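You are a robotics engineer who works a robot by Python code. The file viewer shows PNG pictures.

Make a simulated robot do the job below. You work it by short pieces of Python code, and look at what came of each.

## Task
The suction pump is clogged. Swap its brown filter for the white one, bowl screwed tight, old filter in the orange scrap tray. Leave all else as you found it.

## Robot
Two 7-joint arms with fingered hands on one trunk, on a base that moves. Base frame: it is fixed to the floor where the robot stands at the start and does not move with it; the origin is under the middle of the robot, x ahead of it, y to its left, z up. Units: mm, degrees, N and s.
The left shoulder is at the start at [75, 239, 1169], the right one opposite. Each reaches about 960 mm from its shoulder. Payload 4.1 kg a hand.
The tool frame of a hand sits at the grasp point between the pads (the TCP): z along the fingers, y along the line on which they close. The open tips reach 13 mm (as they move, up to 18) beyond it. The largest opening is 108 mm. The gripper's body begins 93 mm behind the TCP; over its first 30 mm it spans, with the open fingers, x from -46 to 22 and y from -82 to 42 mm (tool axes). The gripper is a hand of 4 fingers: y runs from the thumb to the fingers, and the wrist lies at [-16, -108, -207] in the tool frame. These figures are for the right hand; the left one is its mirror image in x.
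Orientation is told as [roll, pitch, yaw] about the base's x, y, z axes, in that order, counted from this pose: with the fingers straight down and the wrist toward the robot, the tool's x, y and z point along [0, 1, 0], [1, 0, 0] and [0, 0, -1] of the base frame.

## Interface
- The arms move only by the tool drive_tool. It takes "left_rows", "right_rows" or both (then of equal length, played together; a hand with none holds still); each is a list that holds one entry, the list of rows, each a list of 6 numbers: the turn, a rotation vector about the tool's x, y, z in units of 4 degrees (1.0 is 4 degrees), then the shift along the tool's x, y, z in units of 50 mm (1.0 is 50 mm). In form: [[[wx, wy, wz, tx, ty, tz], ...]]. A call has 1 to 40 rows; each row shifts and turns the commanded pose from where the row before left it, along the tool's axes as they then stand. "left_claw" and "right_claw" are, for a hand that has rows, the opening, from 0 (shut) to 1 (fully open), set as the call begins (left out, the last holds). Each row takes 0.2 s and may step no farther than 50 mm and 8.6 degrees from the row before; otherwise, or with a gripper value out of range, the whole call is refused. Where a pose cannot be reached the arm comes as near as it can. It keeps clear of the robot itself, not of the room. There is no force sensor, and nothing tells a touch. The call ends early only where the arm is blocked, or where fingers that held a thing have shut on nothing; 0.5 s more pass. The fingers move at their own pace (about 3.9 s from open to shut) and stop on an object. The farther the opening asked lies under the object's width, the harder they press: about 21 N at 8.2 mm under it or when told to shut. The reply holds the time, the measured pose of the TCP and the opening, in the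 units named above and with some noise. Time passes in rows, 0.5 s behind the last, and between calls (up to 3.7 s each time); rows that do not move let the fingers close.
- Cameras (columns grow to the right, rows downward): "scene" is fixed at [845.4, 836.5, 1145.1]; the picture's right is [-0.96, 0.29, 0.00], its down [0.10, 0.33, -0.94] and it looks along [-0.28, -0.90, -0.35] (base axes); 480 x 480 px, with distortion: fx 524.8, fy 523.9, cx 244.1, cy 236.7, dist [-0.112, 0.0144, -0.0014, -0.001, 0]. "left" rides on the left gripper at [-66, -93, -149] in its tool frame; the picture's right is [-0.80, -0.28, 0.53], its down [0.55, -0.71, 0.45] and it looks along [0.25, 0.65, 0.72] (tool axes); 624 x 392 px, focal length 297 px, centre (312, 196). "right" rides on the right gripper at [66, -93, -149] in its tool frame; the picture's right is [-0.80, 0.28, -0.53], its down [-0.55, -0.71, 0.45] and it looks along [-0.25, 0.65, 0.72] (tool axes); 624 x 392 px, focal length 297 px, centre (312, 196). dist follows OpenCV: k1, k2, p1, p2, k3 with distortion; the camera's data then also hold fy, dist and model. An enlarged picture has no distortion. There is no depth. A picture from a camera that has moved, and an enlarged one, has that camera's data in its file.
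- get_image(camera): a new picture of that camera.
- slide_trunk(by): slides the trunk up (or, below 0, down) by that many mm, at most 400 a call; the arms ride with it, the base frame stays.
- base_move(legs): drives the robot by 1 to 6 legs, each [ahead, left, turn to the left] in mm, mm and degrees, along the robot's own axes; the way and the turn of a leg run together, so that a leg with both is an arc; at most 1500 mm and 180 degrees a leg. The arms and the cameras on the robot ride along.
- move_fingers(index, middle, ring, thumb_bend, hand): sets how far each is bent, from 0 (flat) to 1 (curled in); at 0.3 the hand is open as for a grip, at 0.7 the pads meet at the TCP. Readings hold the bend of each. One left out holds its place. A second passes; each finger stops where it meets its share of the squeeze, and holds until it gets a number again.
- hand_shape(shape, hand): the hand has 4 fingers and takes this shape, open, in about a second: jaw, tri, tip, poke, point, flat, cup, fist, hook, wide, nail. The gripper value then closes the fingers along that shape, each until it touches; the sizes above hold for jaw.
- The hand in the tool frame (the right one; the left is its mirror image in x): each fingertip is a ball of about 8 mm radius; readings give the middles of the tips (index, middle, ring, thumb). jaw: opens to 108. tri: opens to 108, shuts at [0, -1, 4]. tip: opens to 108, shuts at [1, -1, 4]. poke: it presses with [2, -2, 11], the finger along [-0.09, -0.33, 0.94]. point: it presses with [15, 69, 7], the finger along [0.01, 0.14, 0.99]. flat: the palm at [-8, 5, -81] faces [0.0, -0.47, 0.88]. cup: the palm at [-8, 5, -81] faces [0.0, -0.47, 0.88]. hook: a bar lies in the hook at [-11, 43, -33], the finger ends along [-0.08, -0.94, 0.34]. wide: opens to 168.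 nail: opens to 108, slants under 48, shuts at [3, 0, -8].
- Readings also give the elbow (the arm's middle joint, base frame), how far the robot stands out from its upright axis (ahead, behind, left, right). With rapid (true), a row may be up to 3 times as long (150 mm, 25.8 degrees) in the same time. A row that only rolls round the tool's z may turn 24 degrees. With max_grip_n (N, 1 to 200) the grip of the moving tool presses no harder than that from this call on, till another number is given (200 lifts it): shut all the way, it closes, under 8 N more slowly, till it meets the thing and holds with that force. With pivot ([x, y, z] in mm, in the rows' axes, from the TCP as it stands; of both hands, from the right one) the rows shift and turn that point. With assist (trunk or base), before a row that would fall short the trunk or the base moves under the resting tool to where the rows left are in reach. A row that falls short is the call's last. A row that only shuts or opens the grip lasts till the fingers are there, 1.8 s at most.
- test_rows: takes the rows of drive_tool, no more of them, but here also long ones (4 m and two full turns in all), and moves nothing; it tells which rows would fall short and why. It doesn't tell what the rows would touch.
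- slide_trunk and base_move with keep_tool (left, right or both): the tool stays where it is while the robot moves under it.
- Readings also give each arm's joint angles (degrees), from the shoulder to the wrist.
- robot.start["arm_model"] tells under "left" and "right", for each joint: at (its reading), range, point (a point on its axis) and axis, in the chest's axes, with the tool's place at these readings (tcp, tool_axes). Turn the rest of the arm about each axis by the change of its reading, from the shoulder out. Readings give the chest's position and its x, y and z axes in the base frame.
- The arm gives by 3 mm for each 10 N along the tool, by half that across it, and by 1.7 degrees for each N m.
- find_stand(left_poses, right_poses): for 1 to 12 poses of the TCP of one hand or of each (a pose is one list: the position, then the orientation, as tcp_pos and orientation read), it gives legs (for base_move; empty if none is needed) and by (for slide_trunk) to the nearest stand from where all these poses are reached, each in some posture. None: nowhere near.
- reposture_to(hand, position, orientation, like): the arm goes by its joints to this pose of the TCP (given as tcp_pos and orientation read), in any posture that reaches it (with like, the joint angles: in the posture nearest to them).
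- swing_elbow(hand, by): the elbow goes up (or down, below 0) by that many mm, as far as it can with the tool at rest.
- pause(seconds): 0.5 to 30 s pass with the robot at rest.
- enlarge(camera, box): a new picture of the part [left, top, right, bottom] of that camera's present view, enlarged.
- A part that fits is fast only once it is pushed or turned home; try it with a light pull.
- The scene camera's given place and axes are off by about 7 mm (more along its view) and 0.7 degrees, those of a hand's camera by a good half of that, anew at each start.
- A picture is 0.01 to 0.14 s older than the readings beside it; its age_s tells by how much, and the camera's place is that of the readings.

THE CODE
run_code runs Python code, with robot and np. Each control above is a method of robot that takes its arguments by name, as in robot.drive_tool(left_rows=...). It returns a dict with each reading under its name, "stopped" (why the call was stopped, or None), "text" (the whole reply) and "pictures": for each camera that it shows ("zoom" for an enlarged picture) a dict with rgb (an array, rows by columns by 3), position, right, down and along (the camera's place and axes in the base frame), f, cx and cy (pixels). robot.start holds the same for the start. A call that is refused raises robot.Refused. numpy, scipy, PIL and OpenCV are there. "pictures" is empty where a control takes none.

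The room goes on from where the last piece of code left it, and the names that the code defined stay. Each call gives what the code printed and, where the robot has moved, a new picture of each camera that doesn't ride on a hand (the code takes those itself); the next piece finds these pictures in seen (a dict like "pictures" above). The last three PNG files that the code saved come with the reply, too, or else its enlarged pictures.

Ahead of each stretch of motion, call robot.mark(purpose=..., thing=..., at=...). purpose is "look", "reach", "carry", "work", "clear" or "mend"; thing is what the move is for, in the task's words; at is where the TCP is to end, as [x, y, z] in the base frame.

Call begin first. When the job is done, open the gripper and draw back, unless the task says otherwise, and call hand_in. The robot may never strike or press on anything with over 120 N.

Request:
begin()

```text
The code runs in /workdir/runs/start0.
time_s: 0.0
left_tcp_pos: [487.4, 345.3, 939.8]
left_orientation: [-0.1, 0.1, 0.0]
left_opening: 107.8
left_shape: jaw
left_bend: [0.3, 0.3, 0.3, 0.3]
left_fingertips: [[-9.2, 61.3, 4.2], [9.9, 62.2, 4.5], [27.4, 61.3, 0.1], [6.9, -61.3, 1.4]]
left_joint angles: [13.7, 35.8, 2.2, 144.3, 34.5, -113.2, 32.3]
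left_elbow: [190.9, 458.3, 876.7]
right_tcp_pos: [673.2, -36.3, 927.0]
right_orientation: [0.0, 0.1, 0.1]
right_opening: 107.7
right_shape: jaw
right_bend: [0.3, 0.3, 0.3, 0.3]
right_fingertips: [[8.1, 61.0, 4.0], [-9.1, 62.3, 3.8], [-27.4, 62.0, 0.3], [-6.3, -61.3, 1.9]]
right_joint angles: [79.4, 40.1, -68.9, 92.0, -127.4, 77.3, -109.5]
right_elbow: [448.3, -366.1, 1169.1]
trunk travel left (down, up): [-675.0, 265.0]
robot x, y, heading: [-1.1, 1.9, -0.0]
stands out: [755.0, 289.0, 538.0, 434.0]
chest position: [4.7, 1.0, 1170.7]
chest axes: [[1.0, 0.0, -0.0039], [0.0, 1.0, -0.0009], [0.0039, 0.0009, 1.0]]
at 0 s; pictures: scene
```

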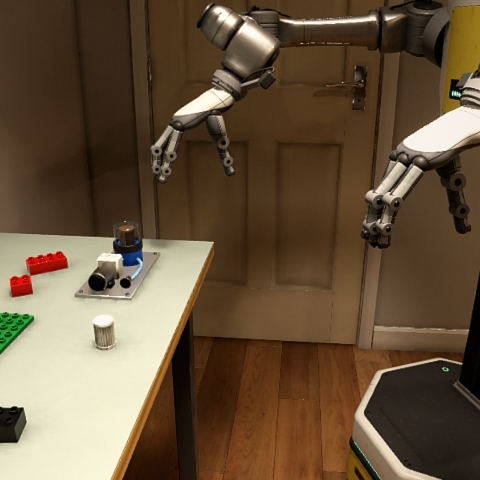

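```python
from PIL import Image
import json
print({k:v for k,v in robot.start.items() if k not in('pictures','text')})
def save(p,name,scale=1):
    im=Image.fromarray(p['rgb'])
    if scale!=1: im=im.resize((int(im.width*scale),int(im.height*scale)),Image.LANCZOS)
    im.save(name)
r=robot.enlarge(camera='scene',box=[60,205,180,325]); z1=r['pictures']['zoom']; save(z1,'z1.png'); print(r['text']); print({k:v for k,v in z1.items() if k!='rgb'}, z1['rgb'].shape)
r=robot.get_image(camera='left'); L0=r['pictures']['left']; save(L0,'l.png',1.5)
r=robot.get_image(camera='right'); R0=r['pictures']['right']; save(R0,'r.png',1.5)
```

```text
{'stopped': None, 'time_s': 0.0, 'left_tcp_pos': [487.4, 345.3, 939.8], 'left_orientation': [-0.1, 0.1, 0.0], 'left_opening': 107.8, 'left_shape': 'jaw', 'left_bend': [0.3, 0.3, 0.3, 0.3], 'left_fingertips': [[-9.2, 61.3, 4.2], [9.9, 62.2, 4.5], [27.4, 61.3, 0.1], [6.9, -61.3, 1.4]], 'left_joint angles': [13.7, 35.8, 2.2, 144.3, 34.5, -113.2, 32.3], 'left_elbow': [190.9, 458.3, 876.7], 'right_tcp_pos': [673.2, -36.3, 927.0], 'right_orientation': [0.0, 0.1, 0.1], 'right_opening': 107.7, 'right_shape': 'jaw', 'right_bend': [0.3, 0.3, 0.3, 0.3], 'right_fingertips': [[8.1, 61.0, 4.0], [-9.1, 62.3, 3.8], [-27.4, 62.0, 0.3], [-6.3, -61.3, 1.9]], 'right_joint angles': [79.4, 40.1, -68.9, 92.0, -127.4, 77.3, -109.5], 'right_elbow': [448.3, -366.1, 1169.1], 'trunk travel left (down, up)': [-675.0, 265.0], 'robot x, y, heading': [-1.1, 1.9, -0.0], 'stands out': [755.0, 289.0, 538.0, 434.0], 'chest position': [4.7, 1.0, 1170.7], 'chest axes': [[1.0, 0.0, -0.0039], [0.0, 1.0, -0.0009], [0.0039, 0.0009, 1.0]], 'arm_model': {'left': {'at': [13.75, 35.8, 2.21, 144.3, 34.47, -113.18, 32.3], 'range': [[-66.0, 170.0], [-23.0, 147.0], [-147.0, 147.0], [2.0, 144.0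], [-164.0, 164.0], [-115.0, 115.0], [-172.0, 172.0]], 'point': [[65.4, 164.7, 0.7], [70.6, 238.1, 1.4], [96.8, 304.4, -88.6], [188.5, 458.0, -290.7], [257.5, 415.7, -215.9], [370.2, 360.3, -18.7], [403.6, 360.4, -62.4]], 'axis': [[0.0012, -0.9551, -0.2963], [0.9705, -0.0704, 0.2308], [-0.2283, -0.5776, 0.7838], [0.1155, -0.8154, -0.5673], [-0.3788, 0.4918, -0.784], [-0.4246, -0.8451, -0.325], [-0.6069, -0.0007, 0.7948]], 'slides': [False, False, False, False, False, False, False], 'tcp': [479.7, 344.3, -225.0], 'tool_axes': [[-0.0001, 1.0, 0.0008], [1.0, 0.0001, 0.0064], [0.0064, 0.0008, -1.0]]}, 'right': {'at': [79.39, 40.14, -68.94, 92.01, -127.36, 77.29, -109.45], 'range': [[-66.0, 170.0], [-23.0, 147.0], [-147.0, 147.0], [2.0, 144.0], [-164.0, 164.0], [-115.0, 115.0], [-172.0, 172.0]], 'point': [[65.4, -166.7, 0.4], [86.8, -235.0, 17.4], [190.7, -283.6, 12.4], [446.7, -368.3, 1.4], [517.1, -283.4, 2.6], [556.2, -55.2, -29.5], [589.6, -55.2, -73.2]], 'axis': [[-0.0011, -0.9556, 0.2947], [-0.1804, -0.2897, -0.94], [0.9053, -0.4227, -0.0435], [0.0301, -0.0382, 0.9988], [0.3918, 0.9198, 0.0234], [-0.7491, 0.3336, -0.5722], [0.6072, 0.0007, -0.7945]], 'slides': [False, False, False, False, False, False, False], 'tcp': [665.9, -38.8, -235.7], 'tool_axes': [[0.0001, 1.0, 0.0009], [1.0, -0.0001, 0.0068], [0.0068, 0.0009, -1.0]]}}}
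3.90 times; it has an f, cx and cy of its own
{'position': array([ 845.4,  836.5, 1145.1]), 'right': array([-0.956 ,  0.2935,  0.    ]), 'down': array([ 0.1015,  0.3305, -0.9383]), 'along': array([-0.2754, -0.897 , -0.3457]), 'f': 2047.5, 'cx': 730.4, 'cy': 126.9, 'age_s': 0.039} (480, 480, 3)
at 0 s; pictures: z1.png, l.png, r.png
```

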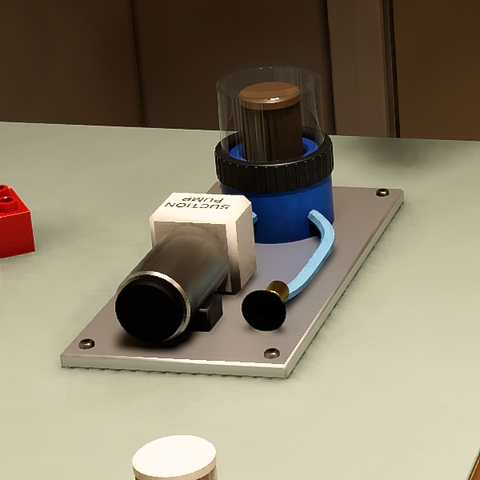

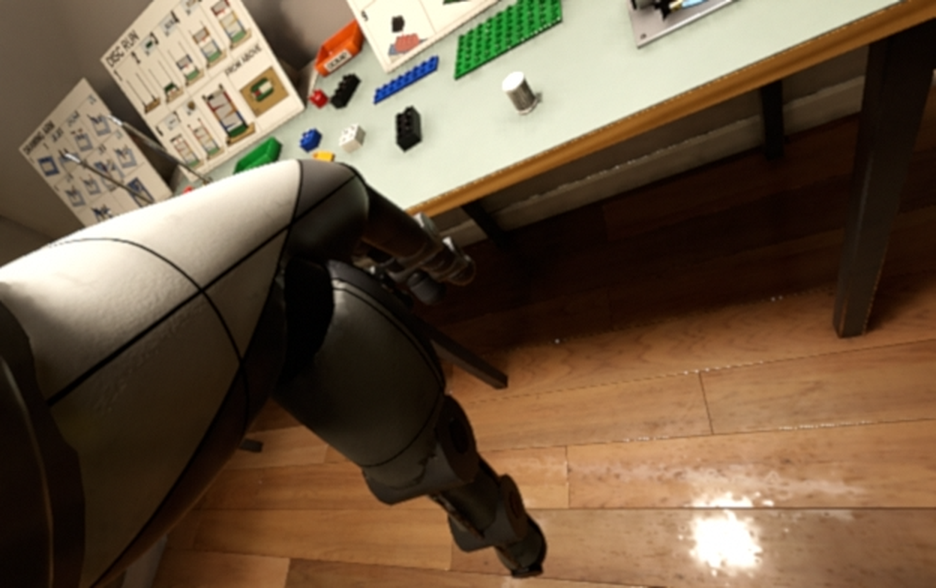

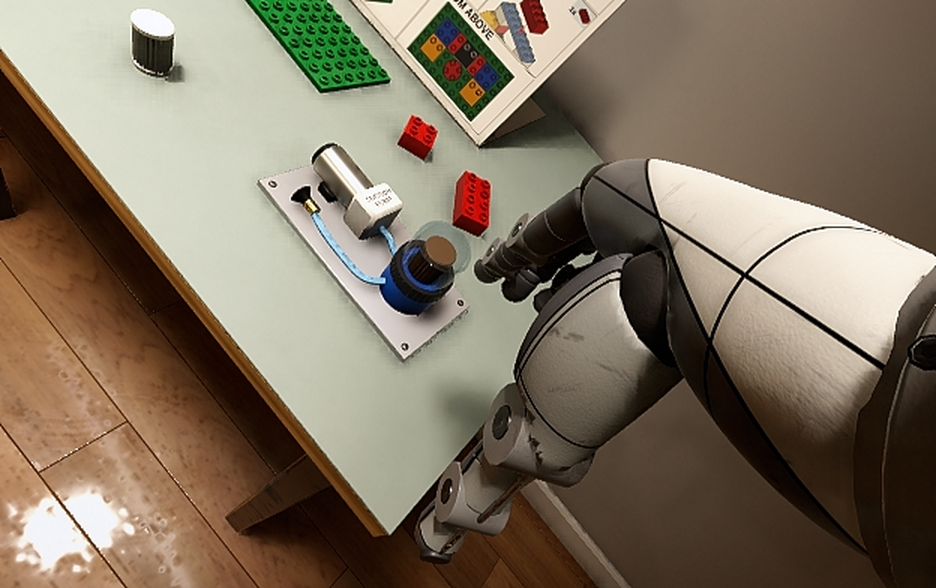

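```python
def zoom(cam,box,name):
    r=robot.enlarge(camera=cam,box=box); z=r['pictures']['zoom']; save(z,name); print(name,r['text'],z['rgb'].shape); return z
zr1=zoom('right',[230,130,330,230],'a.png')
zr2=zoom('right',[160,80,280,180],'b.png')
zl1=zoom('left',[180,0,280,90],'c.png')
for p in (L0,R0): print({k:v for k,v in p.items() if k!='rgb'})
```

```text
a.png 3.92 times; it has an f, cx and cy of its own (392, 624, 3)
b.png 3.92 times; it has an f, cx and cy of its own (392, 624, 3)
c.png 4.36 times; it has an f, cx and cy of its own (392, 624, 3)
{'position': array([ 394.8,  281.3, 1088.8]), 'right': array([-0.2854, -0.7983, -0.5303]), 'down': array([-0.7068,  0.5491, -0.4461]), 'along': array([ 0.6473,  0.2475, -0.7209]), 'f': 296.8, 'cx': 312.0, 'cy': 196.0, 'age_s': 0.018}
{'position': array([ 581.3,   27.6, 1077.9]), 'right': array([ 0.2842, -0.7964,  0.5339]), 'down': array([-0.706 , -0.5506, -0.4455]), 'along': array([ 0.6488, -0.2503, -0.7187]), 'f': 296.8, 'cx': 312.0, 'cy': 196.0, 'age_s': 0.038}
at 0 s; pictures: a.png, b.png, c.png
```

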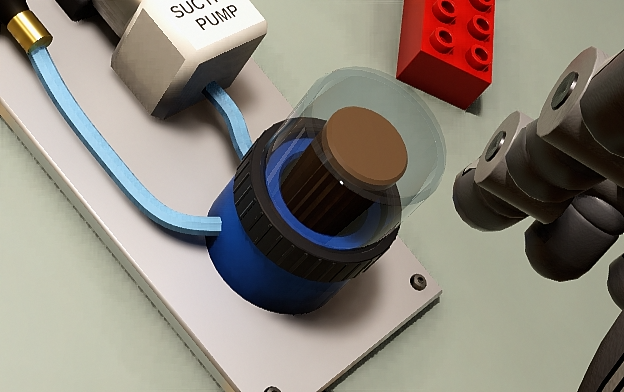

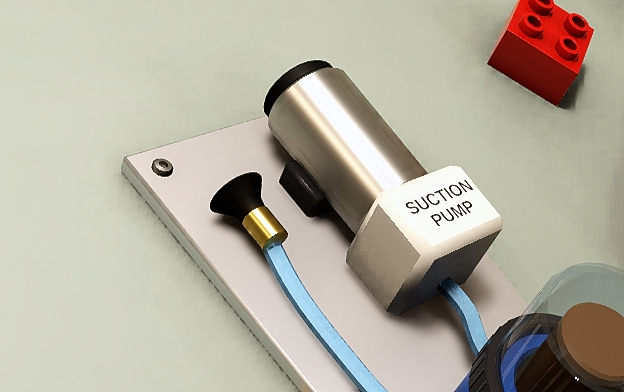

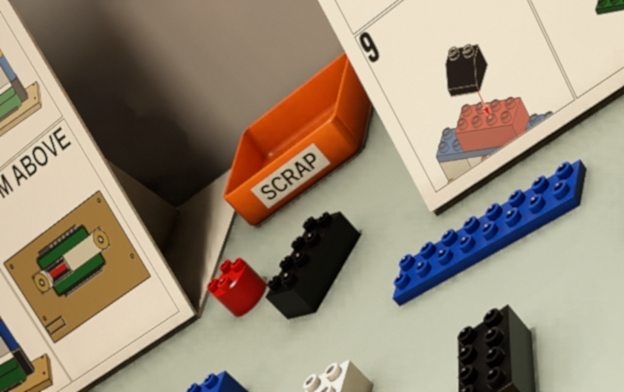

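```python
def ray(p,u,v):
    d=np.array(p['along'])+np.array(p['right'])*(u-p['cx'])/p['f']+np.array(p['down'])*(v-p['cy'])/p.get('fy',p['f'])
    return np.array(p['position'],float),d/np.linalg.norm(d)
def tri(*rs):
    A=np.zeros((3,3));b=np.zeros(3)
    for o,d in rs:
        M=np.eye(3)-np.outer(d,d);A+=M;b+=M@o
    x=np.linalg.solve(A,b)
    return x.round(1),[round(float(np.linalg.norm(np.cross(x-o,d))),1) for o,d in rs]
def onz(p,u,v,z):
    o,d=ray(p,u,v);return (o+d*(z-o[2])/d[2]).round(1)
def proj(p,X):
    d=np.array(X,float)-p['position']; z=d@p['along']
    return np.array([p['cx']+p['f']*(d@p['right'])/z,p['cy']+p['f']*(d@p['down'])/z])
print('brown top',tri(ray(z1,270,93),ray(zr1,364,145)))
print('screw far right',tri(ray(z1,383,191),ray(zr1,272,391)))
print('screw near right',tri(ray(z1,272,352),ray(zr2,162,166)))
print('corner',tri(ray(z1,286,366),ray(zr2,123,157)))
zs2=zoom('scene',[65,290,145,370],'a.png')
zr3=zoom('right',[60,0,140,65],'b.png')
zl2=zoom('left',[310,30,390,95],'c.png')
```

```text
brown top (array([793.4, -16.1, 857.6]), [4.0, 4.0])
screw far right (array([748. , -35.3, 800.1]), [6.2, 6.2])
screw near right (array([809.8, 107.4, 795.3]), [4.9, 4.9])
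corner (array([805.8, 116.9, 793.4]), [5.2, 5.2])
a.png 5.77 times; it has an f, cx and cy of its own (480, 480, 3)
b.png 6.03 times; it has an f, cx and cy of its own (392, 624, 3)
c.png 6.03 times; it has an f, cx and cy of its own (392, 624, 3)
at 0 s; pictures: a.png, b.png, c.png
```

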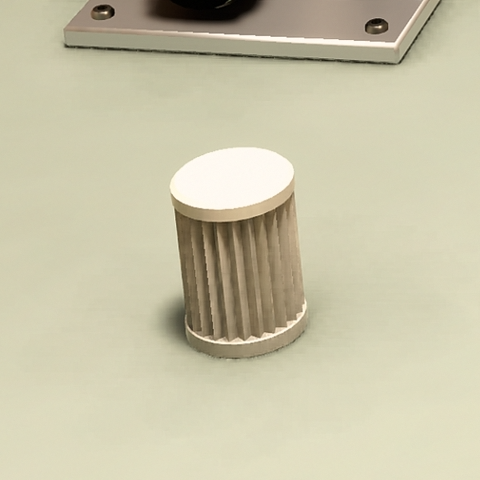

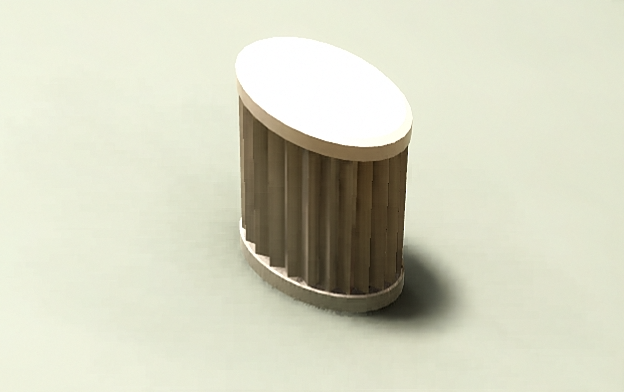

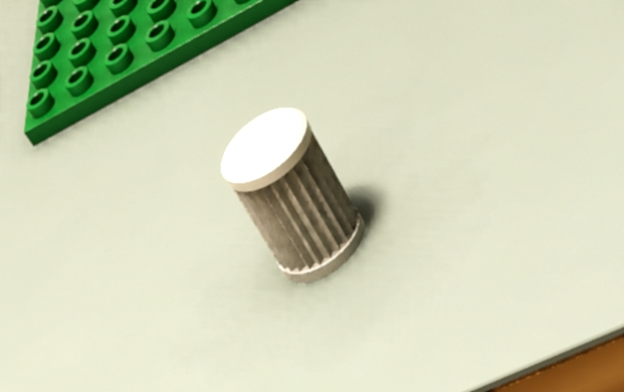

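```python
print('white top',tri(ray(zs2,232,178),ray(zr3,324,92),ray(zl2,265,145)))
print('white top LR',tri(ray(zr3,324,92),ray(zl2,265,145)))
from scipy.spatial.transform import Rotation as Rot
R_0=np.array([[0,1,0],[1,0,0],[0,0,-1.]]).T
def Rof(o): return Rot.from_euler('xyz',o,degrees=True).as_matrix()@R_0
def oriof(R): return Rot.from_matrix(R@R_0.T).as_euler('xyz',degrees=True)
from PIL import ImageDraw
def tips(st,h):
    return [np.array(st[h+'_tcp_pos'])+Rof(st[h+'_orientation'])@np.array(t) for t in st[h+'_fingertips']]
def over(p,pts,name,scale=1,rad=2,col=(255,0,0)):
    im=Image.fromarray(p['rgb']); im=im.resize((int(im.width*scale),int(im.height*scale)),Image.LANCZOS); d=ImageDraw.Draw(im)
    for X in pts:
        u,v=proj(p,X)*scale; d.ellipse([u-rad,v-rad,u+rad,v+rad],fill=col)
    im.save(name)
zs3=zoom('scene',[140,95,250,205],'a.png'); over(zs3,tips(robot.start,'right'),'a.png',2)
zs4=zoom('scene',[355,145,480,270],'b.png'); over(zs4,tips(robot.start,'left'),'b.png',2)
over(R0,tips(robot.start,'right'),'c.png',2)
```

```text
white top (array([849.7, 232.2, 821.4]), [4.0, 5.2, 3.2])
white top LR (array([861.1, 234.3, 814.9]), [0.1, 0.1])
a.png 4.30 times; it has an f, cx and cy of its own (480, 480, 3)
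b.png 3.66 times; it has an f, cx and cy of its own (480, 480, 3)
at 0 s; pictures: a.png, b.png, c.png
```

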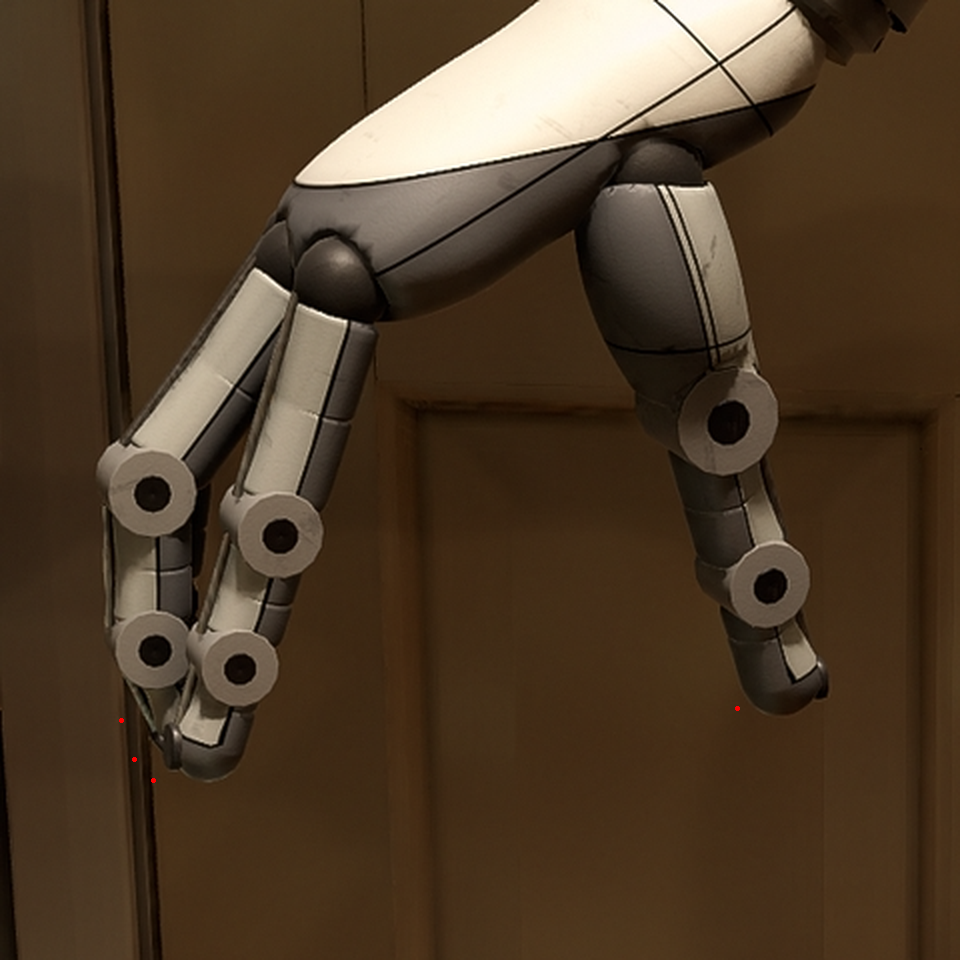

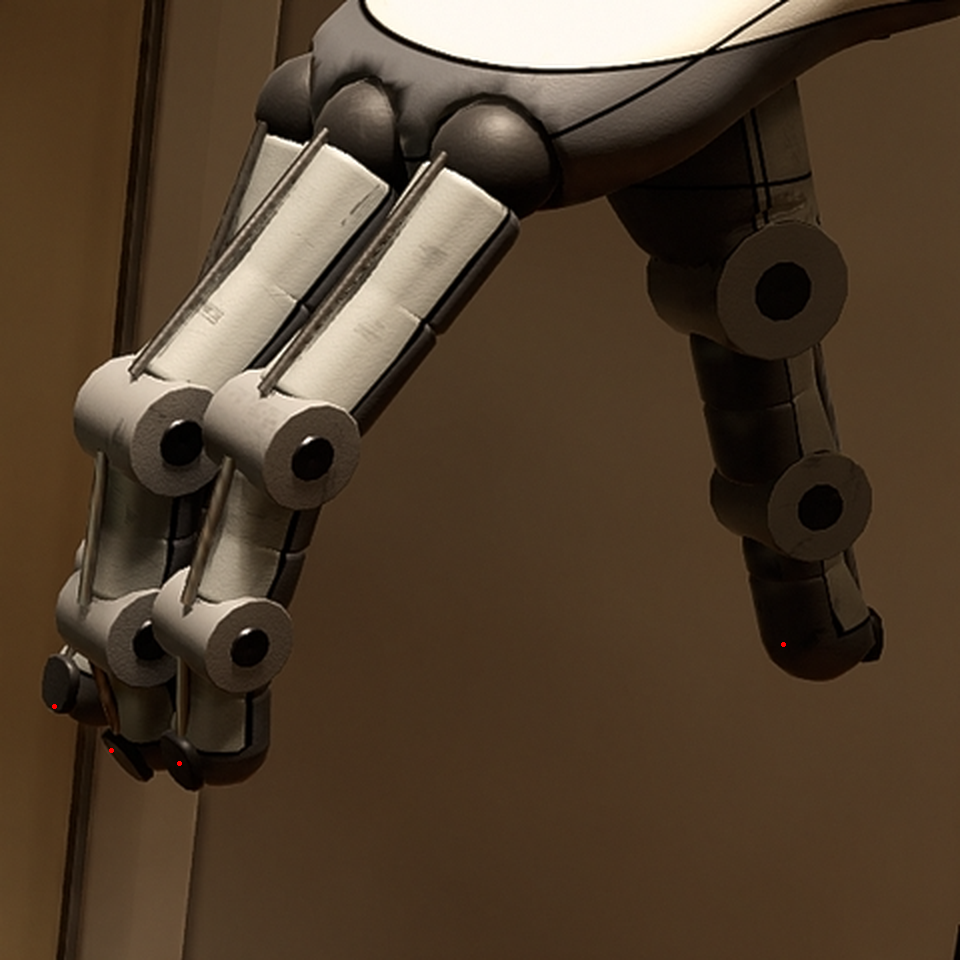

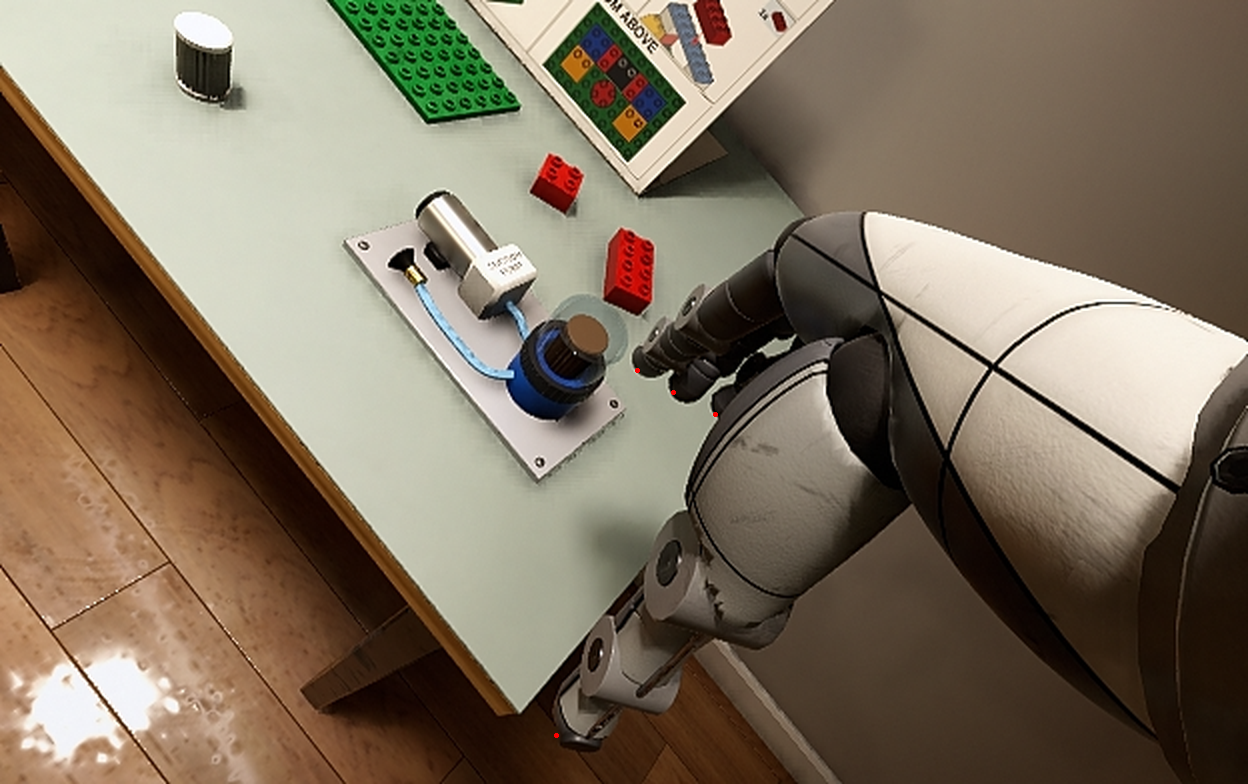

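```python
zt=778
print('table corner',onz(R0,260,356,zt),onz(R0,0,34,zt), onz(L0,275,140,zt), onz(L0,600,0,zt))
print('board1 front',onz(R0,320,98,zt),onz(zl1,434,214,zt))
print('board2 front',onz(zl1,196,316,zt))
print('tray bottom', onz(zl1,254,226,zt),onz(zl1,364,146,zt))
print('red',onz(R0,321,157,zt),onz(R0,283,106,zt))
print('plate',onz(R0,172,122,zt+5),onz(R0,269,239,zt+5),onz(R0,313,204,zt+5))
print('green',onz(R0,214,61,zt),onz(zl2,34,144,zt))
zr4=zoom('right',[300,140,400,220],'a.png'); over(zr4,tips(robot.start,'right'),'a.png',1.5)
zr5=zoom('right',[250,310,350,390],'b.png'); over(zr5,tips(robot.start,'right'),'b.png',1.5)
over(L0,tips(robot.start,'left'),'c.png',2)
```

```text
table corner [643.5 -88.5 778. ] [794.  284.3 778. ] [839.4 413.9 778. ] [671.3 -12.6 778. ]
board1 front [1060.1  -20.8  778. ] [1202.3  374.5  778. ]
board2 front [1347.1  564.8  778. ]
tray bottom [1401.7  502.1  778. ] [1368.7  401.   778. ]
red [930.7 -66.5 778. ] [975.2  25.  778. ]
plate [818.3 117.7 783. ] [754.5 -46.  783. ] [836.5 -80.8 783. ]
green [960.8 141.6 778. ] [1021.3  285.3  778. ]
a.png 4.90 times; it has an f, cx and cy of its own (392, 624, 3)
b.png 4.90 times; it has an f, cx and cy of its own (392, 624, 3)
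at 0 s; pictures: a.png, b.png, c.png
```

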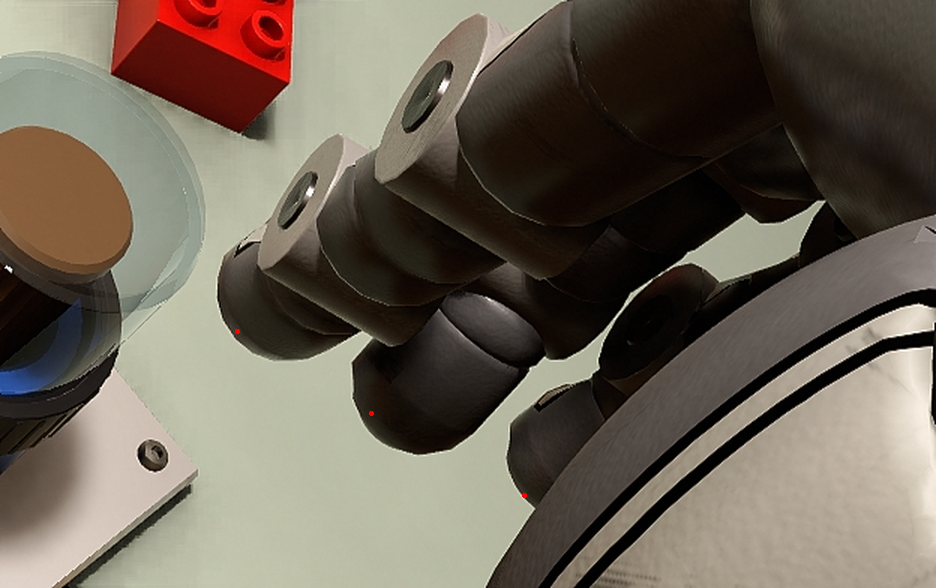

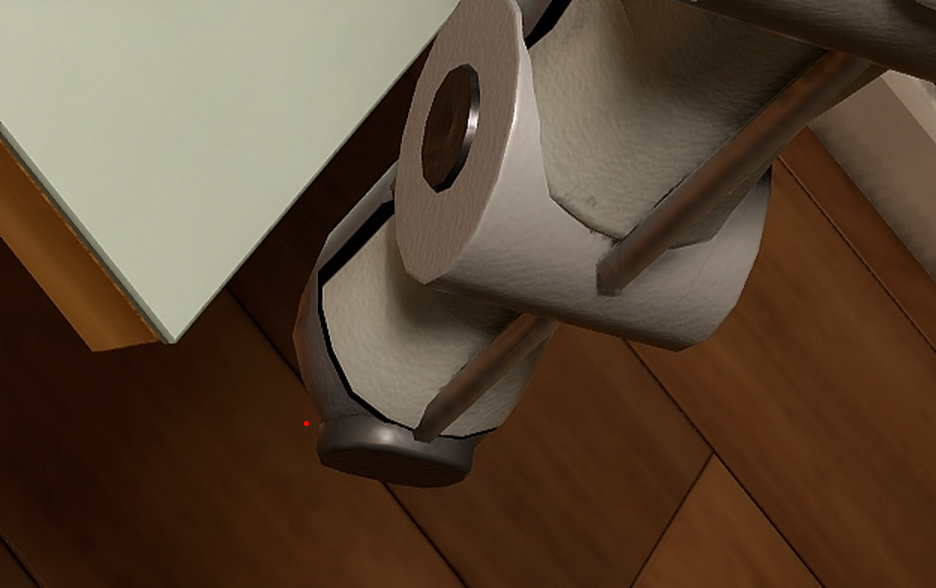

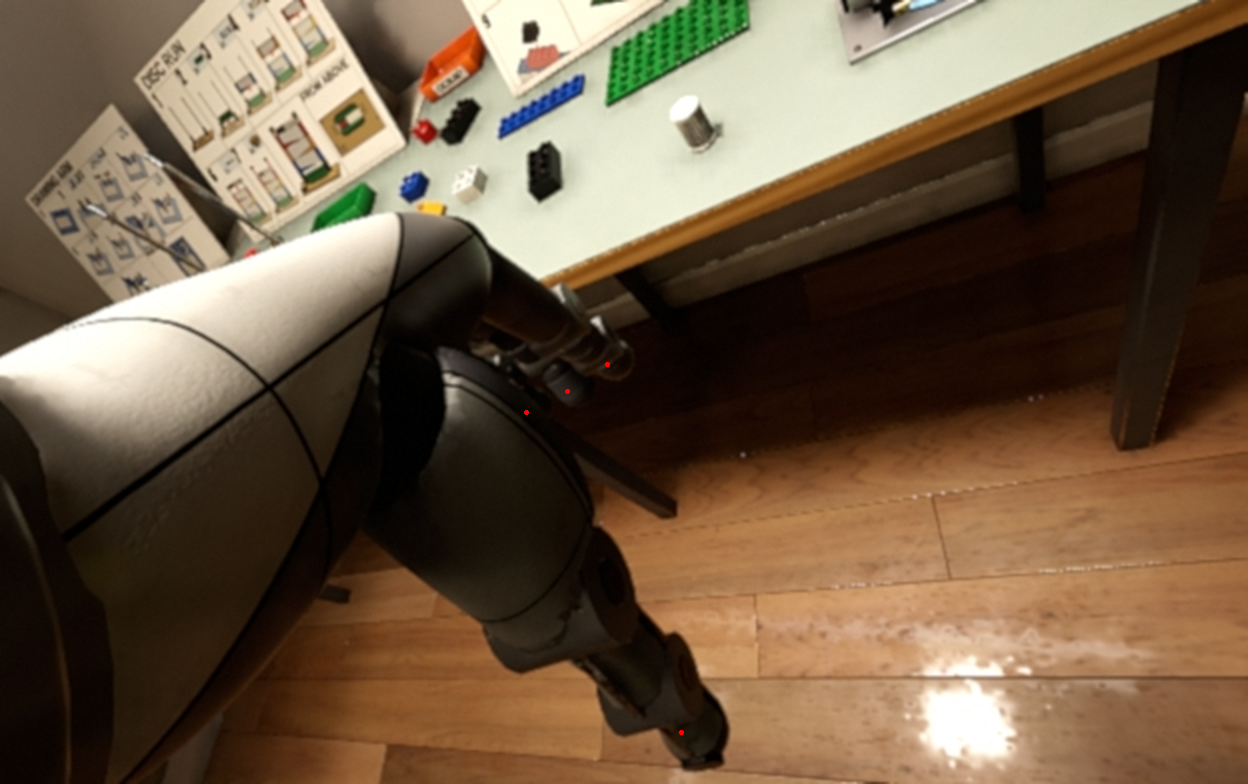

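```python
zl3=zoom('left',[400,0,480,60],'a.png')
zl4=zoom('left',[250,145,340,215],'b.png'); 
zl5=zoom('left',[290,320,390,390],'c.png');
zr6=zoom('right',[190,10,300,110],'c.png');
def gam(a,g=0.6): return (255*(a/255.)**g).astype(np.uint8)
Image.fromarray(np.vstack([np.hstack([zl3['rgb'],zr6['rgb']]),np.hstack([gam(zl4['rgb']),gam(zl5['rgb'])])])).save('a.png')
zs5=zoom('scene',[0,245,90,335],'b.png')
zs6=zoom('scene',[145,205,225,285],'b.png')
Image.fromarray(np.hstack([zs5['rgb'],zs6['rgb']])).save('b.png')
zs7=zoom('scene',[80,212,160,292],'c.png'); save(zs7,'c.png',2)
```

```text
a.png 6.53 times; it has an f, cx and cy of its own (392, 624, 3)
b.png 5.60 times; it has an f, cx and cy of its own (392, 624, 3)
c.png 5.60 times; it has an f, cx and cy of its own (392, 624, 3)
c.png 3.92 times; it has an f, cx and cy of its own (392, 624, 3)
b.png 5.02 times; it has an f, cx and cy of its own (480, 480, 3)
b.png 5.96 times; it has an f, cx and cy of its own (480, 480, 3)
c.png 5.87 times; it has an f, cx and cy of its own (480, 480, 3)
at 0 s; pictures: a.png, b.png, c.png
```

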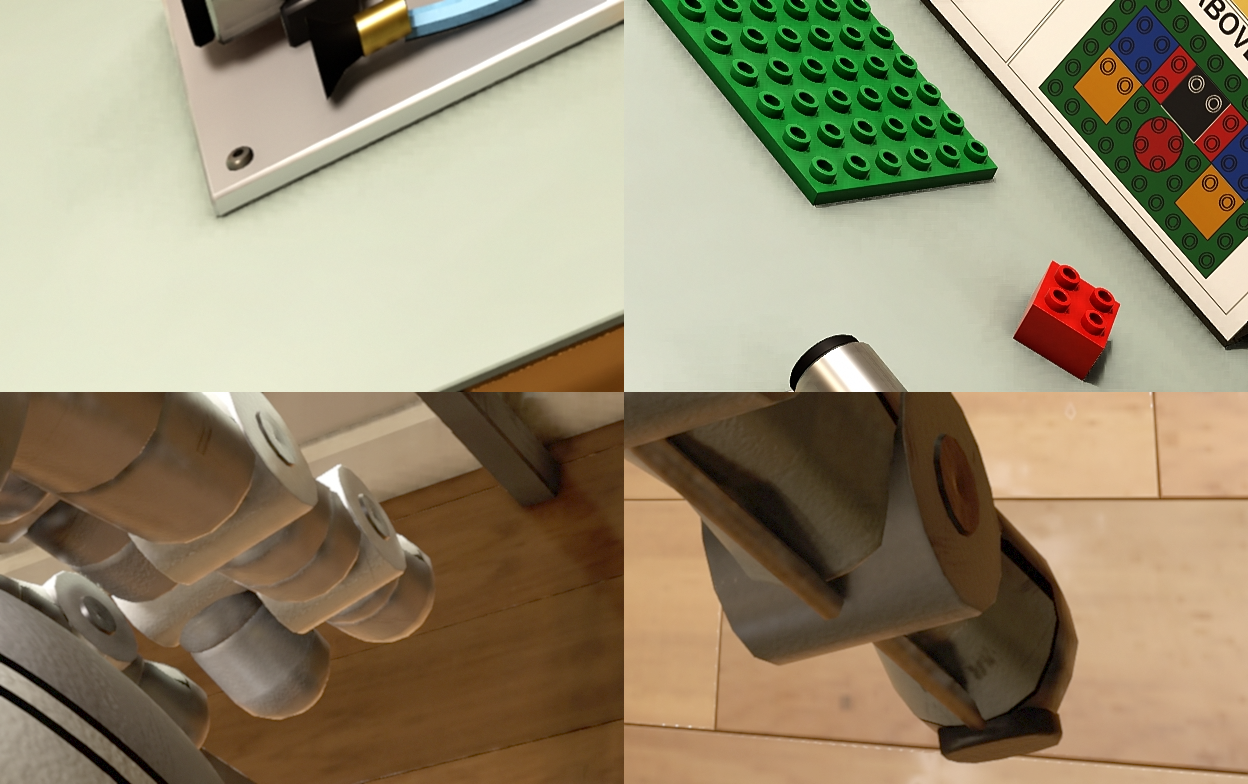

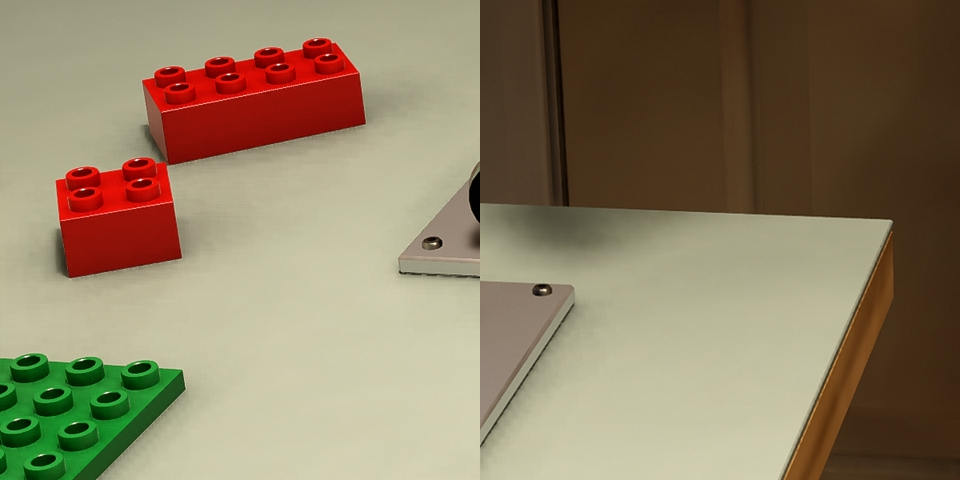

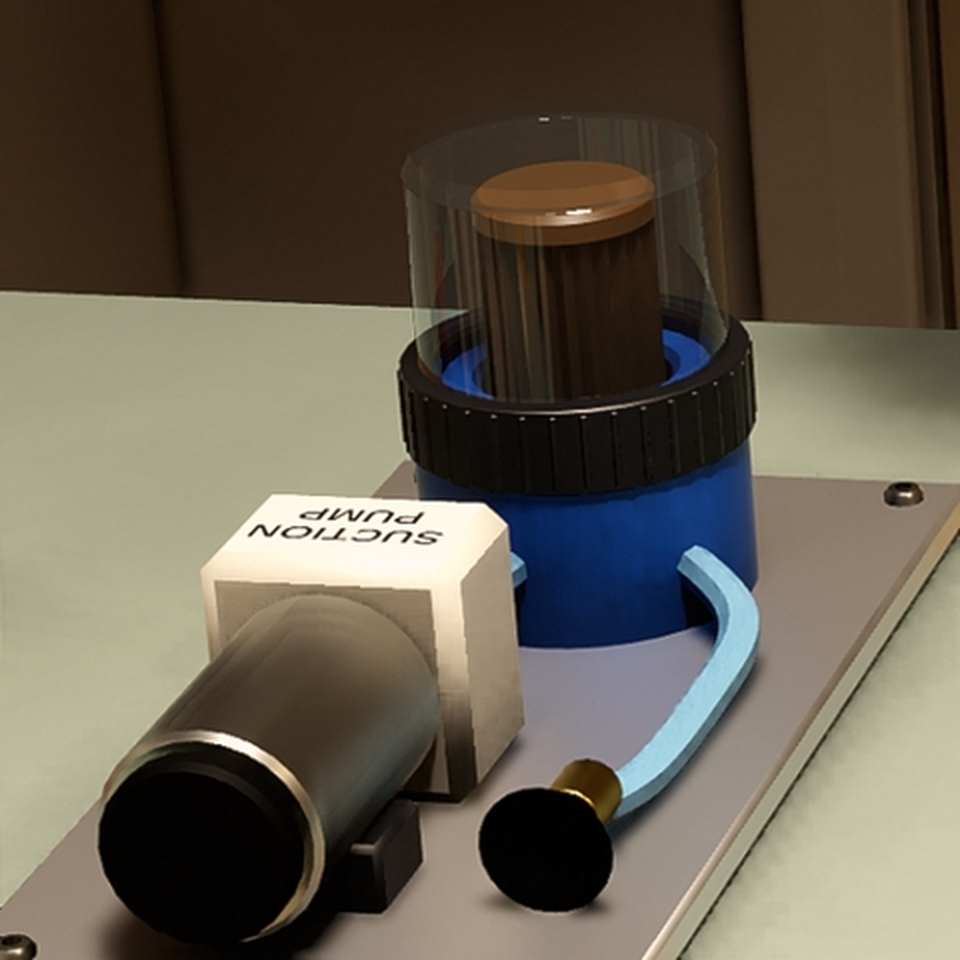

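```python
from scipy.optimize import least_squares
CAL={'s':np.zeros(6),'l':np.zeros(6),'r':np.zeros(6)}
def corr(p,c,cal=None):
    x=(cal or CAL)[c]
    M=np.array([p['right'],p['down'],p['along']]).T
    M2=M@Rot.from_rotvec(np.radians(x[3:])).as_matrix()
    q=dict(p); q['position']=np.array(p['position'])+M@x[:3]; q['right'],q['down'],q['along']=M2.T
    return q
OBS={
'white':[('s',zs2,232,178),('r',zr3,324,92),('l',zl2,265,145)],
'brown':[('s',zs7,281.5,96.5),('r',zr1,364,145)],
'screwN':[('s',z1,272,351),('r',zr2,163,165),('l',zl3,239,154)],
'screwF':[('s',z1,383,190),('r',R0,270,230.7)],
'T_plate':[('s',z1,286,378),('r',zr2,122,172),('l',zl3,217,217)],
'T_corner':[('s',zs6,412,220),('r',zr5,116,228)],
'T_green':[('s',zs5,186,390),('r',zr6,192,206),('l',L0,375,14.5)],
'stud':[('s',zs5,140,369),('r',zr6,200,163)],
'T_red1':[('s',zs5,182,258),('r',zr6,389,339)],
'T_red2':[('s',zs5,366,124),('r',zr1,396,77)],
}
tr=tips(robot.start,'right'); tl=tips(robot.start,'left')
KN=[(tr[0],'r',zr4,293/1.5,285/1.5,1),(tr[1],'r',zr4,425/1.5,382/1.5,1),(tr[2],'r',zr4,575/1.5,448/1.5,1.5),(tr[3],'r',zr5,415/1.5,320/1.5,1.5),
(tl[0],'l',zl4,381,196,1),(tl[1],'l',zl4,274,272,1),(tl[2],'l',zl4,157,322,1.5),(tl[3],'l',zl5,360,253,1.5),
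(tr[0],'s',zs3,105,373,1),(tr[3],'s',zs3,388.5,339,1),(tl[3],'s',zs4,407.5,312.5,1),(tl[2],'s',zs4,110,367.5,1)]
def rayerr(p,u,v,X):
    o,d=ray(p,u,v); return np.cross(X-o,d)
def bundle(verbose=True):
    global CAL,PTS,ZT
    names=list(OBS)
    x0=np.concatenate([np.zeros(18),[778]]+[tri(*[ray(p,u,v) for c,p,u,v in OBS[n]])[0] for n in names])
    def f(x,rep=False):
        cal={'s':x[:6],'l':x[6:12],'r':x[12:18]}
        res=[x[:3]/np.array([5,5,8]),x[3:6]/0.5,x[6:9]/3,x[9:12]/0.3,x[12:15]/3,x[15:18]/0.3]
        for i,n in enumerate(names):
            X=x[19+3*i:22+3*i]; e=[]
            for c,p,u,v in OBS[n]:
                res.append(rayerr(corr(p,c,cal),u,v,X)/0.6); e.append(round(float(np.linalg.norm(res[-1])*0.6),1))
            if n.startswith('T_'): res.append([(X[2]-x[18])/0.4])
            if rep: print(n,X.round(1),e)
        for X,c,p,u,v,s in KN:
            res.append(rayerr(corr(p,c,cal),u,v,X)/s)
            if rep: print(c,np.round(res[-1]*s,1),end=' ')
        return np.concatenate(res)
    s=least_squares(f,x0); x=s.x
    if verbose: f(x,True)
    CAL={'s':x[:6],'l':x[6:12],'r':x[12:18]}; ZT=x[18]; PTS={n:x[19+3*i:22+3*i] for i,n in enumerate(names)}
    sd=np.sqrt(np.diag(np.linalg.inv(s.jac.T@s.jac)))
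    print('\n',{k:v.round(2) for k,v in CAL.items()},ZT,'sd',sd[18:25].round(1))
bundle()
```

```text
white [854.4 238.1 816.5] [0.2, 0.2, 0.0]
brown [800.9 -15.9 847.4] [0.4, 0.4]
screwN [815.4 113.  787.9] [0.1, 0.4, 0.4]
screwF [752.9 -36.4 788.5] [0.0, 0.0]
T_plate [811.6 122.3 780. ] [0.2, 0.3, 0.4]
T_corner [634.7 -81.9 780. ] [0.1, 0.1]
T_green [950.1 143.4 779.8] [0.4, 0.3, 0.2]
stud [959.8 148.7 790.3] [0.0, 0.0]
T_red1 [957.   59.5 779.9] [0.3, 0.4]
T_red2 [905.8 -28.5 780.2] [0.3, 0.4]
r [ 0.2 -1.1  0.6] r [-0.4  0.3 -0.5] r [-0.1 -0.8  0.4] r [-0.5 -0.8  0.3] l [0.  0.2 0.1] l [-0.3  0.5 -0.1] l [-0.5 -0.7 -0.9] l [-0.   0.6  0.3] s [ 0.2  0.3 -1.2] s [ 0.2 -0.4  1.2] s [ 0.2 -0.3  0.3] s [-0.2  0.3 -0.5] 
 {'s': array([-3.14,  0.96, -5.  , -0.37, -0.35, -0.29]), 'l': array([-3.34,  1.11,  1.07, -0.2 ,  0.12,  0.27]), 'r': array([-4.89,  4.15, -4.76,  0.09, -0.23,  0.5 ])} 779.9914658973066 sd [1.  1.2 1.1 1.  0.9 1.  0.9]
at 0 s; pictures: none, as the robot has not moved
```

```python
def circ(c,r,z,n=48): return [np.array([c[0]+r*np.cos(t),c[1]+r*np.sin(t),z]) for t in np.linspace(0,2*np.pi,n,endpoint=False)]
B=PTS['brown'][:2].copy(); W=PTS['white'][:2].copy()
pp=circ(B,15,847.4)+circ(B,25.5,852)+circ(B,29,821)+circ(B,29,808)+circ(B,28,786)
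over(corr(zs7,'s'),pp,'a.png',2,1.5)
over(corr(zr1,'r'),pp,'b.png',2,1.5)
over(corr(zs2,'s'),circ(W,15,816.5)+circ(W,15,780),'c.png',2,1.5)
print('head top',tri(ray(corr(zs7,'s'),487/2,503/2),ray(corr(zr2,'r'),428,246)))
cl=corr(zl1,'l')
print('tray bottom', onz(cl,254,226,780),onz(cl,364,146,780),'b1',onz(cl,434,214,780),'b2',onz(cl,196,316,780), onz(corr(R0,'r'),320,98,780))
for z in (805,810,815,820): print(z,onz(cl,224,196,z),onz(cl,246,128,z),onz(cl,345,55,z),onz(cl,346,113,z))
print(onz(corr(L0,'l'),275,140,780),onz(corr(R0,'r'),0,34,780))
```

```text
head top (array([817.5,  37.1, 822.3]), [0.3, 0.3])
tray bottom [1382.1  499.8  780. ] [1349.3  400.7  780. ] b1 [1188.1  375.3  780. ] b2 [1330.1  561.8  780. ] [1048.2  -16.6  780. ]
805 [1387.9  501.6  805. ] [1464.7  471.7  805. ] [1427.6  380.   805. ] [1339.1  394.7  805. ]
810 [1370.4  497.8  810. ] [1445.9  468.4  810. ] [1409.5  378.4  810. ] [1322.5  392.7  810. ]
815 [1353.  494.  815.] [1427.1  465.1  815. ] [1391.3  376.7  815. ] [1305.9  390.8  815. ]
820 [1335.5  490.1  820. ] [1408.3  461.8  820. ] [1373.2  375.   820. ] [1289.3  388.9  820. ]
[834.1 415.7 780. ] [787.6 288.6 780. ]
at 0 s; pictures: a.png, b.png, c.png
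```

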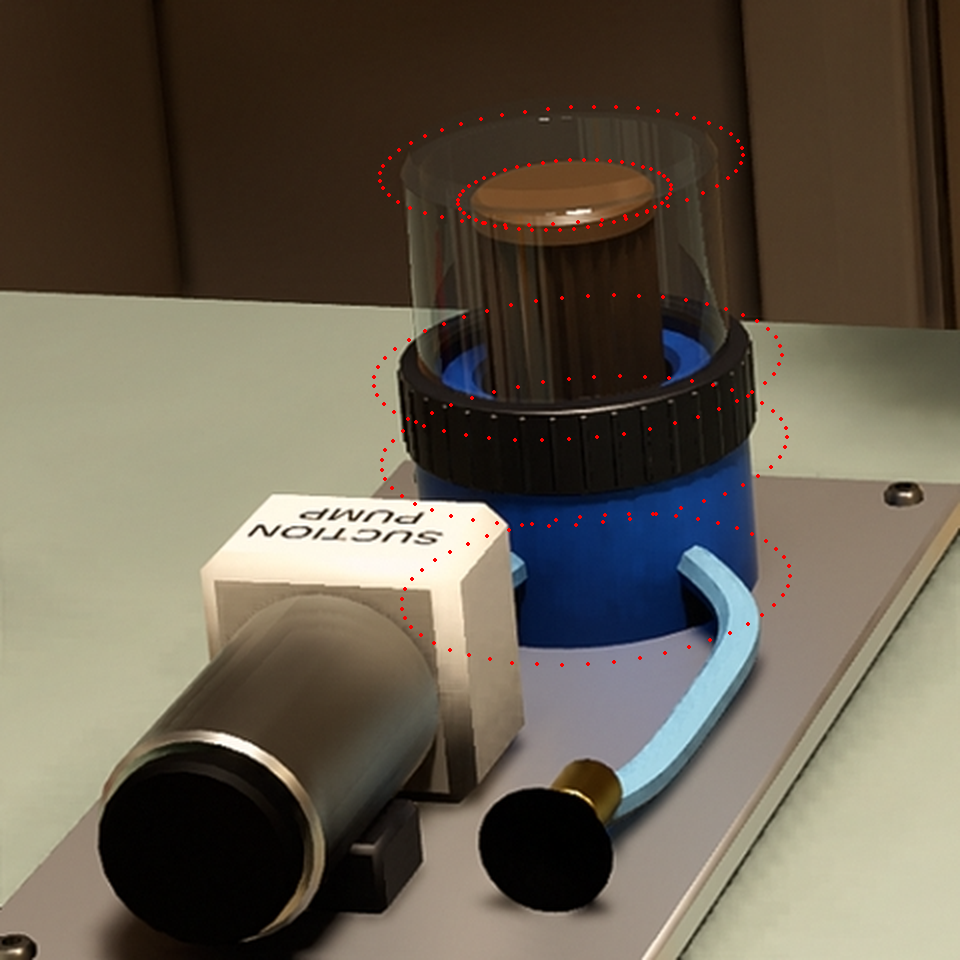

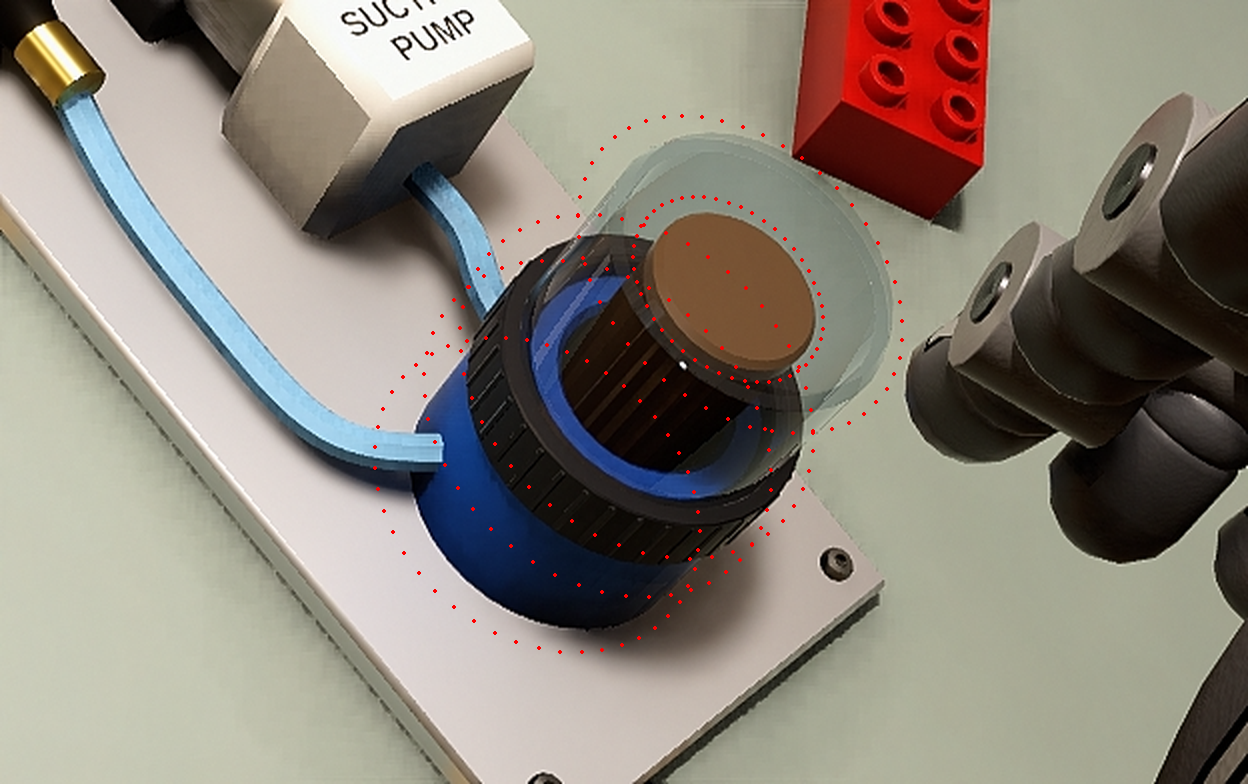

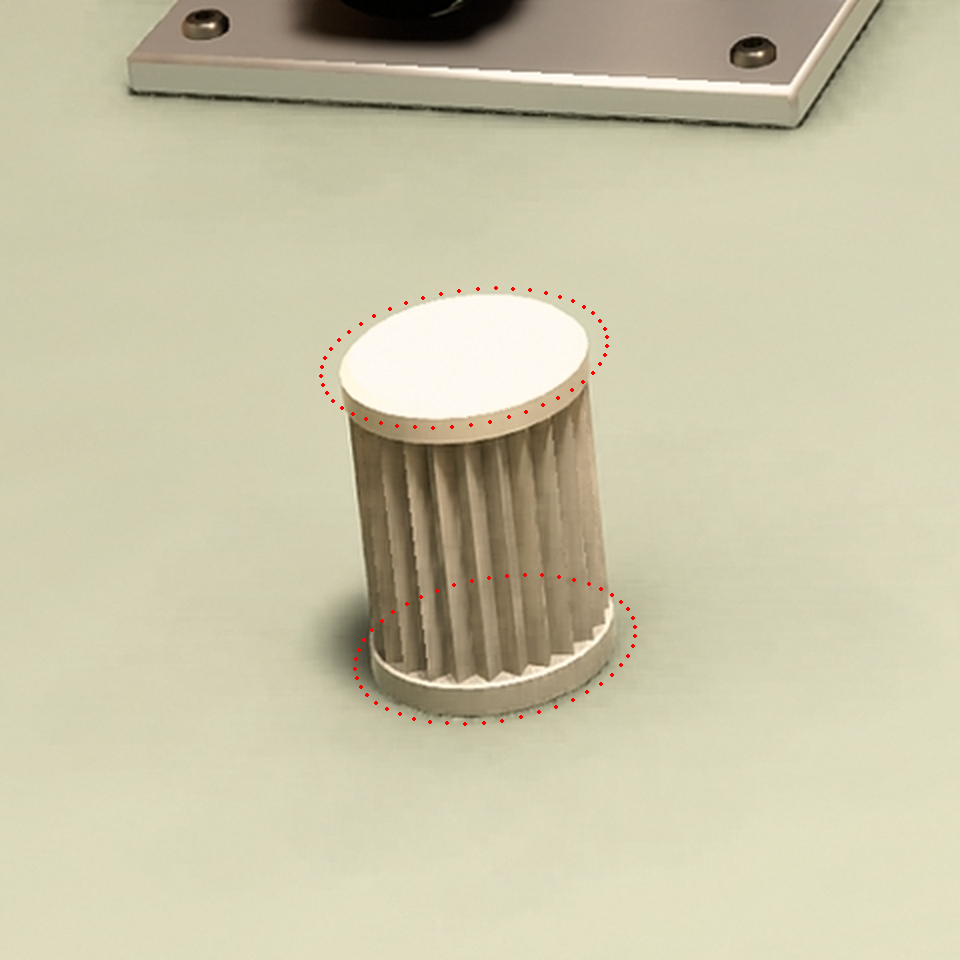

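```python
ST=dict(robot.start)
O_T=np.array([634.7,-81.9]); th=np.radians(-21.9); EA=np.array([np.cos(th),np.sin(th)]); EB=np.array([-np.sin(th),np.cos(th)])
def ab(X): d=np.array(X[:2])-O_T; return np.array([d@EA,d@EB]).round(1)
def xy(a,b): return O_T+a*EA+b*EB
print(ab(B),ab(W),ab([1394,435]))
def T(pos,ori=None,R=None):
    M=np.eye(4); M[:3,3]=pos; M[:3,:3]=Rof(ori) if R is None else R; return M
def cur(h): return T(ST[h+'_tcp_pos'],ST[h+'_orientation'])
def row(A,Bm):
    D=np.linalg.inv(A)@Bm
    return list(Rot.from_matrix(D[:3,:3]).as_rotvec(degrees=True)/4)+list(D[:3,3]/50)
def rows_of(A,Ts):
    out=[]
    for t in Ts: out.append([float(v) for v in row(A,t)]); A=t
    return out
p=[450,-250,838]
Ts=[T(p,[0,0,y]) for y in range(0,181,10)]
r=robot.test_rows(right_rows=[rows_of(cur('right'),Ts)]); print(r)
Ts=[T(p,[0,0,-y]) for y in range(0,181,10)]
r=robot.test_rows(right_rows=[rows_of(cur('right'),Ts)]); print(r['text'])
```

```text
[129.6 123.3] [ 84.5 378.8] [511.7 762.8]
{'stopped': None, 'text': 'right hand would fall short: row 10, 11, 12, 13, 14, 15, 16, 17, 18, 19 (row 10: joint 3, 5 at its end (1 is at the shoulder); short by 3.0 mm and 6.0 degrees; another posture of the arm reaches the last pose; with assist the robot looks for a place from which the rows are in reach)\nright fingertips at the last pose, as now bent (base frame): [[388.0, -260.0, 835.0], [387.0, -241.0, 835.0], [387.0, -223.0, 839.0], [510.0, -244.0, 837.0]]', 'right hand would fall short': 'row 10, 11, 12, 13, 14, 15, 16, 17, 18, 19 (row 10: joint 3, 5 at its end (1 is at the shoulder); short by 3.0 mm and 6.0 degrees; another posture of the arm reaches the last pose; with assist the robot looks for a place from which the rows are in reach)', 'right fingertips at the last pose, as now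 bent (base frame)': [[388.0, -260.0, 835.0], [387.0, -241.0, 835.0], [387.0, -223.0, 839.0], [510.0, -244.0, 837.0]], 'pictures': {}}
every row is in reach
right fingertips at the last pose, as now bent (base frame): [[388.0, -260.0, 835.0], [387.0, -241.0, 835.0], [387.0, -223.0, 839.0], [510.0, -244.0, 837.0]]
at 0 s; pictures: scene
```

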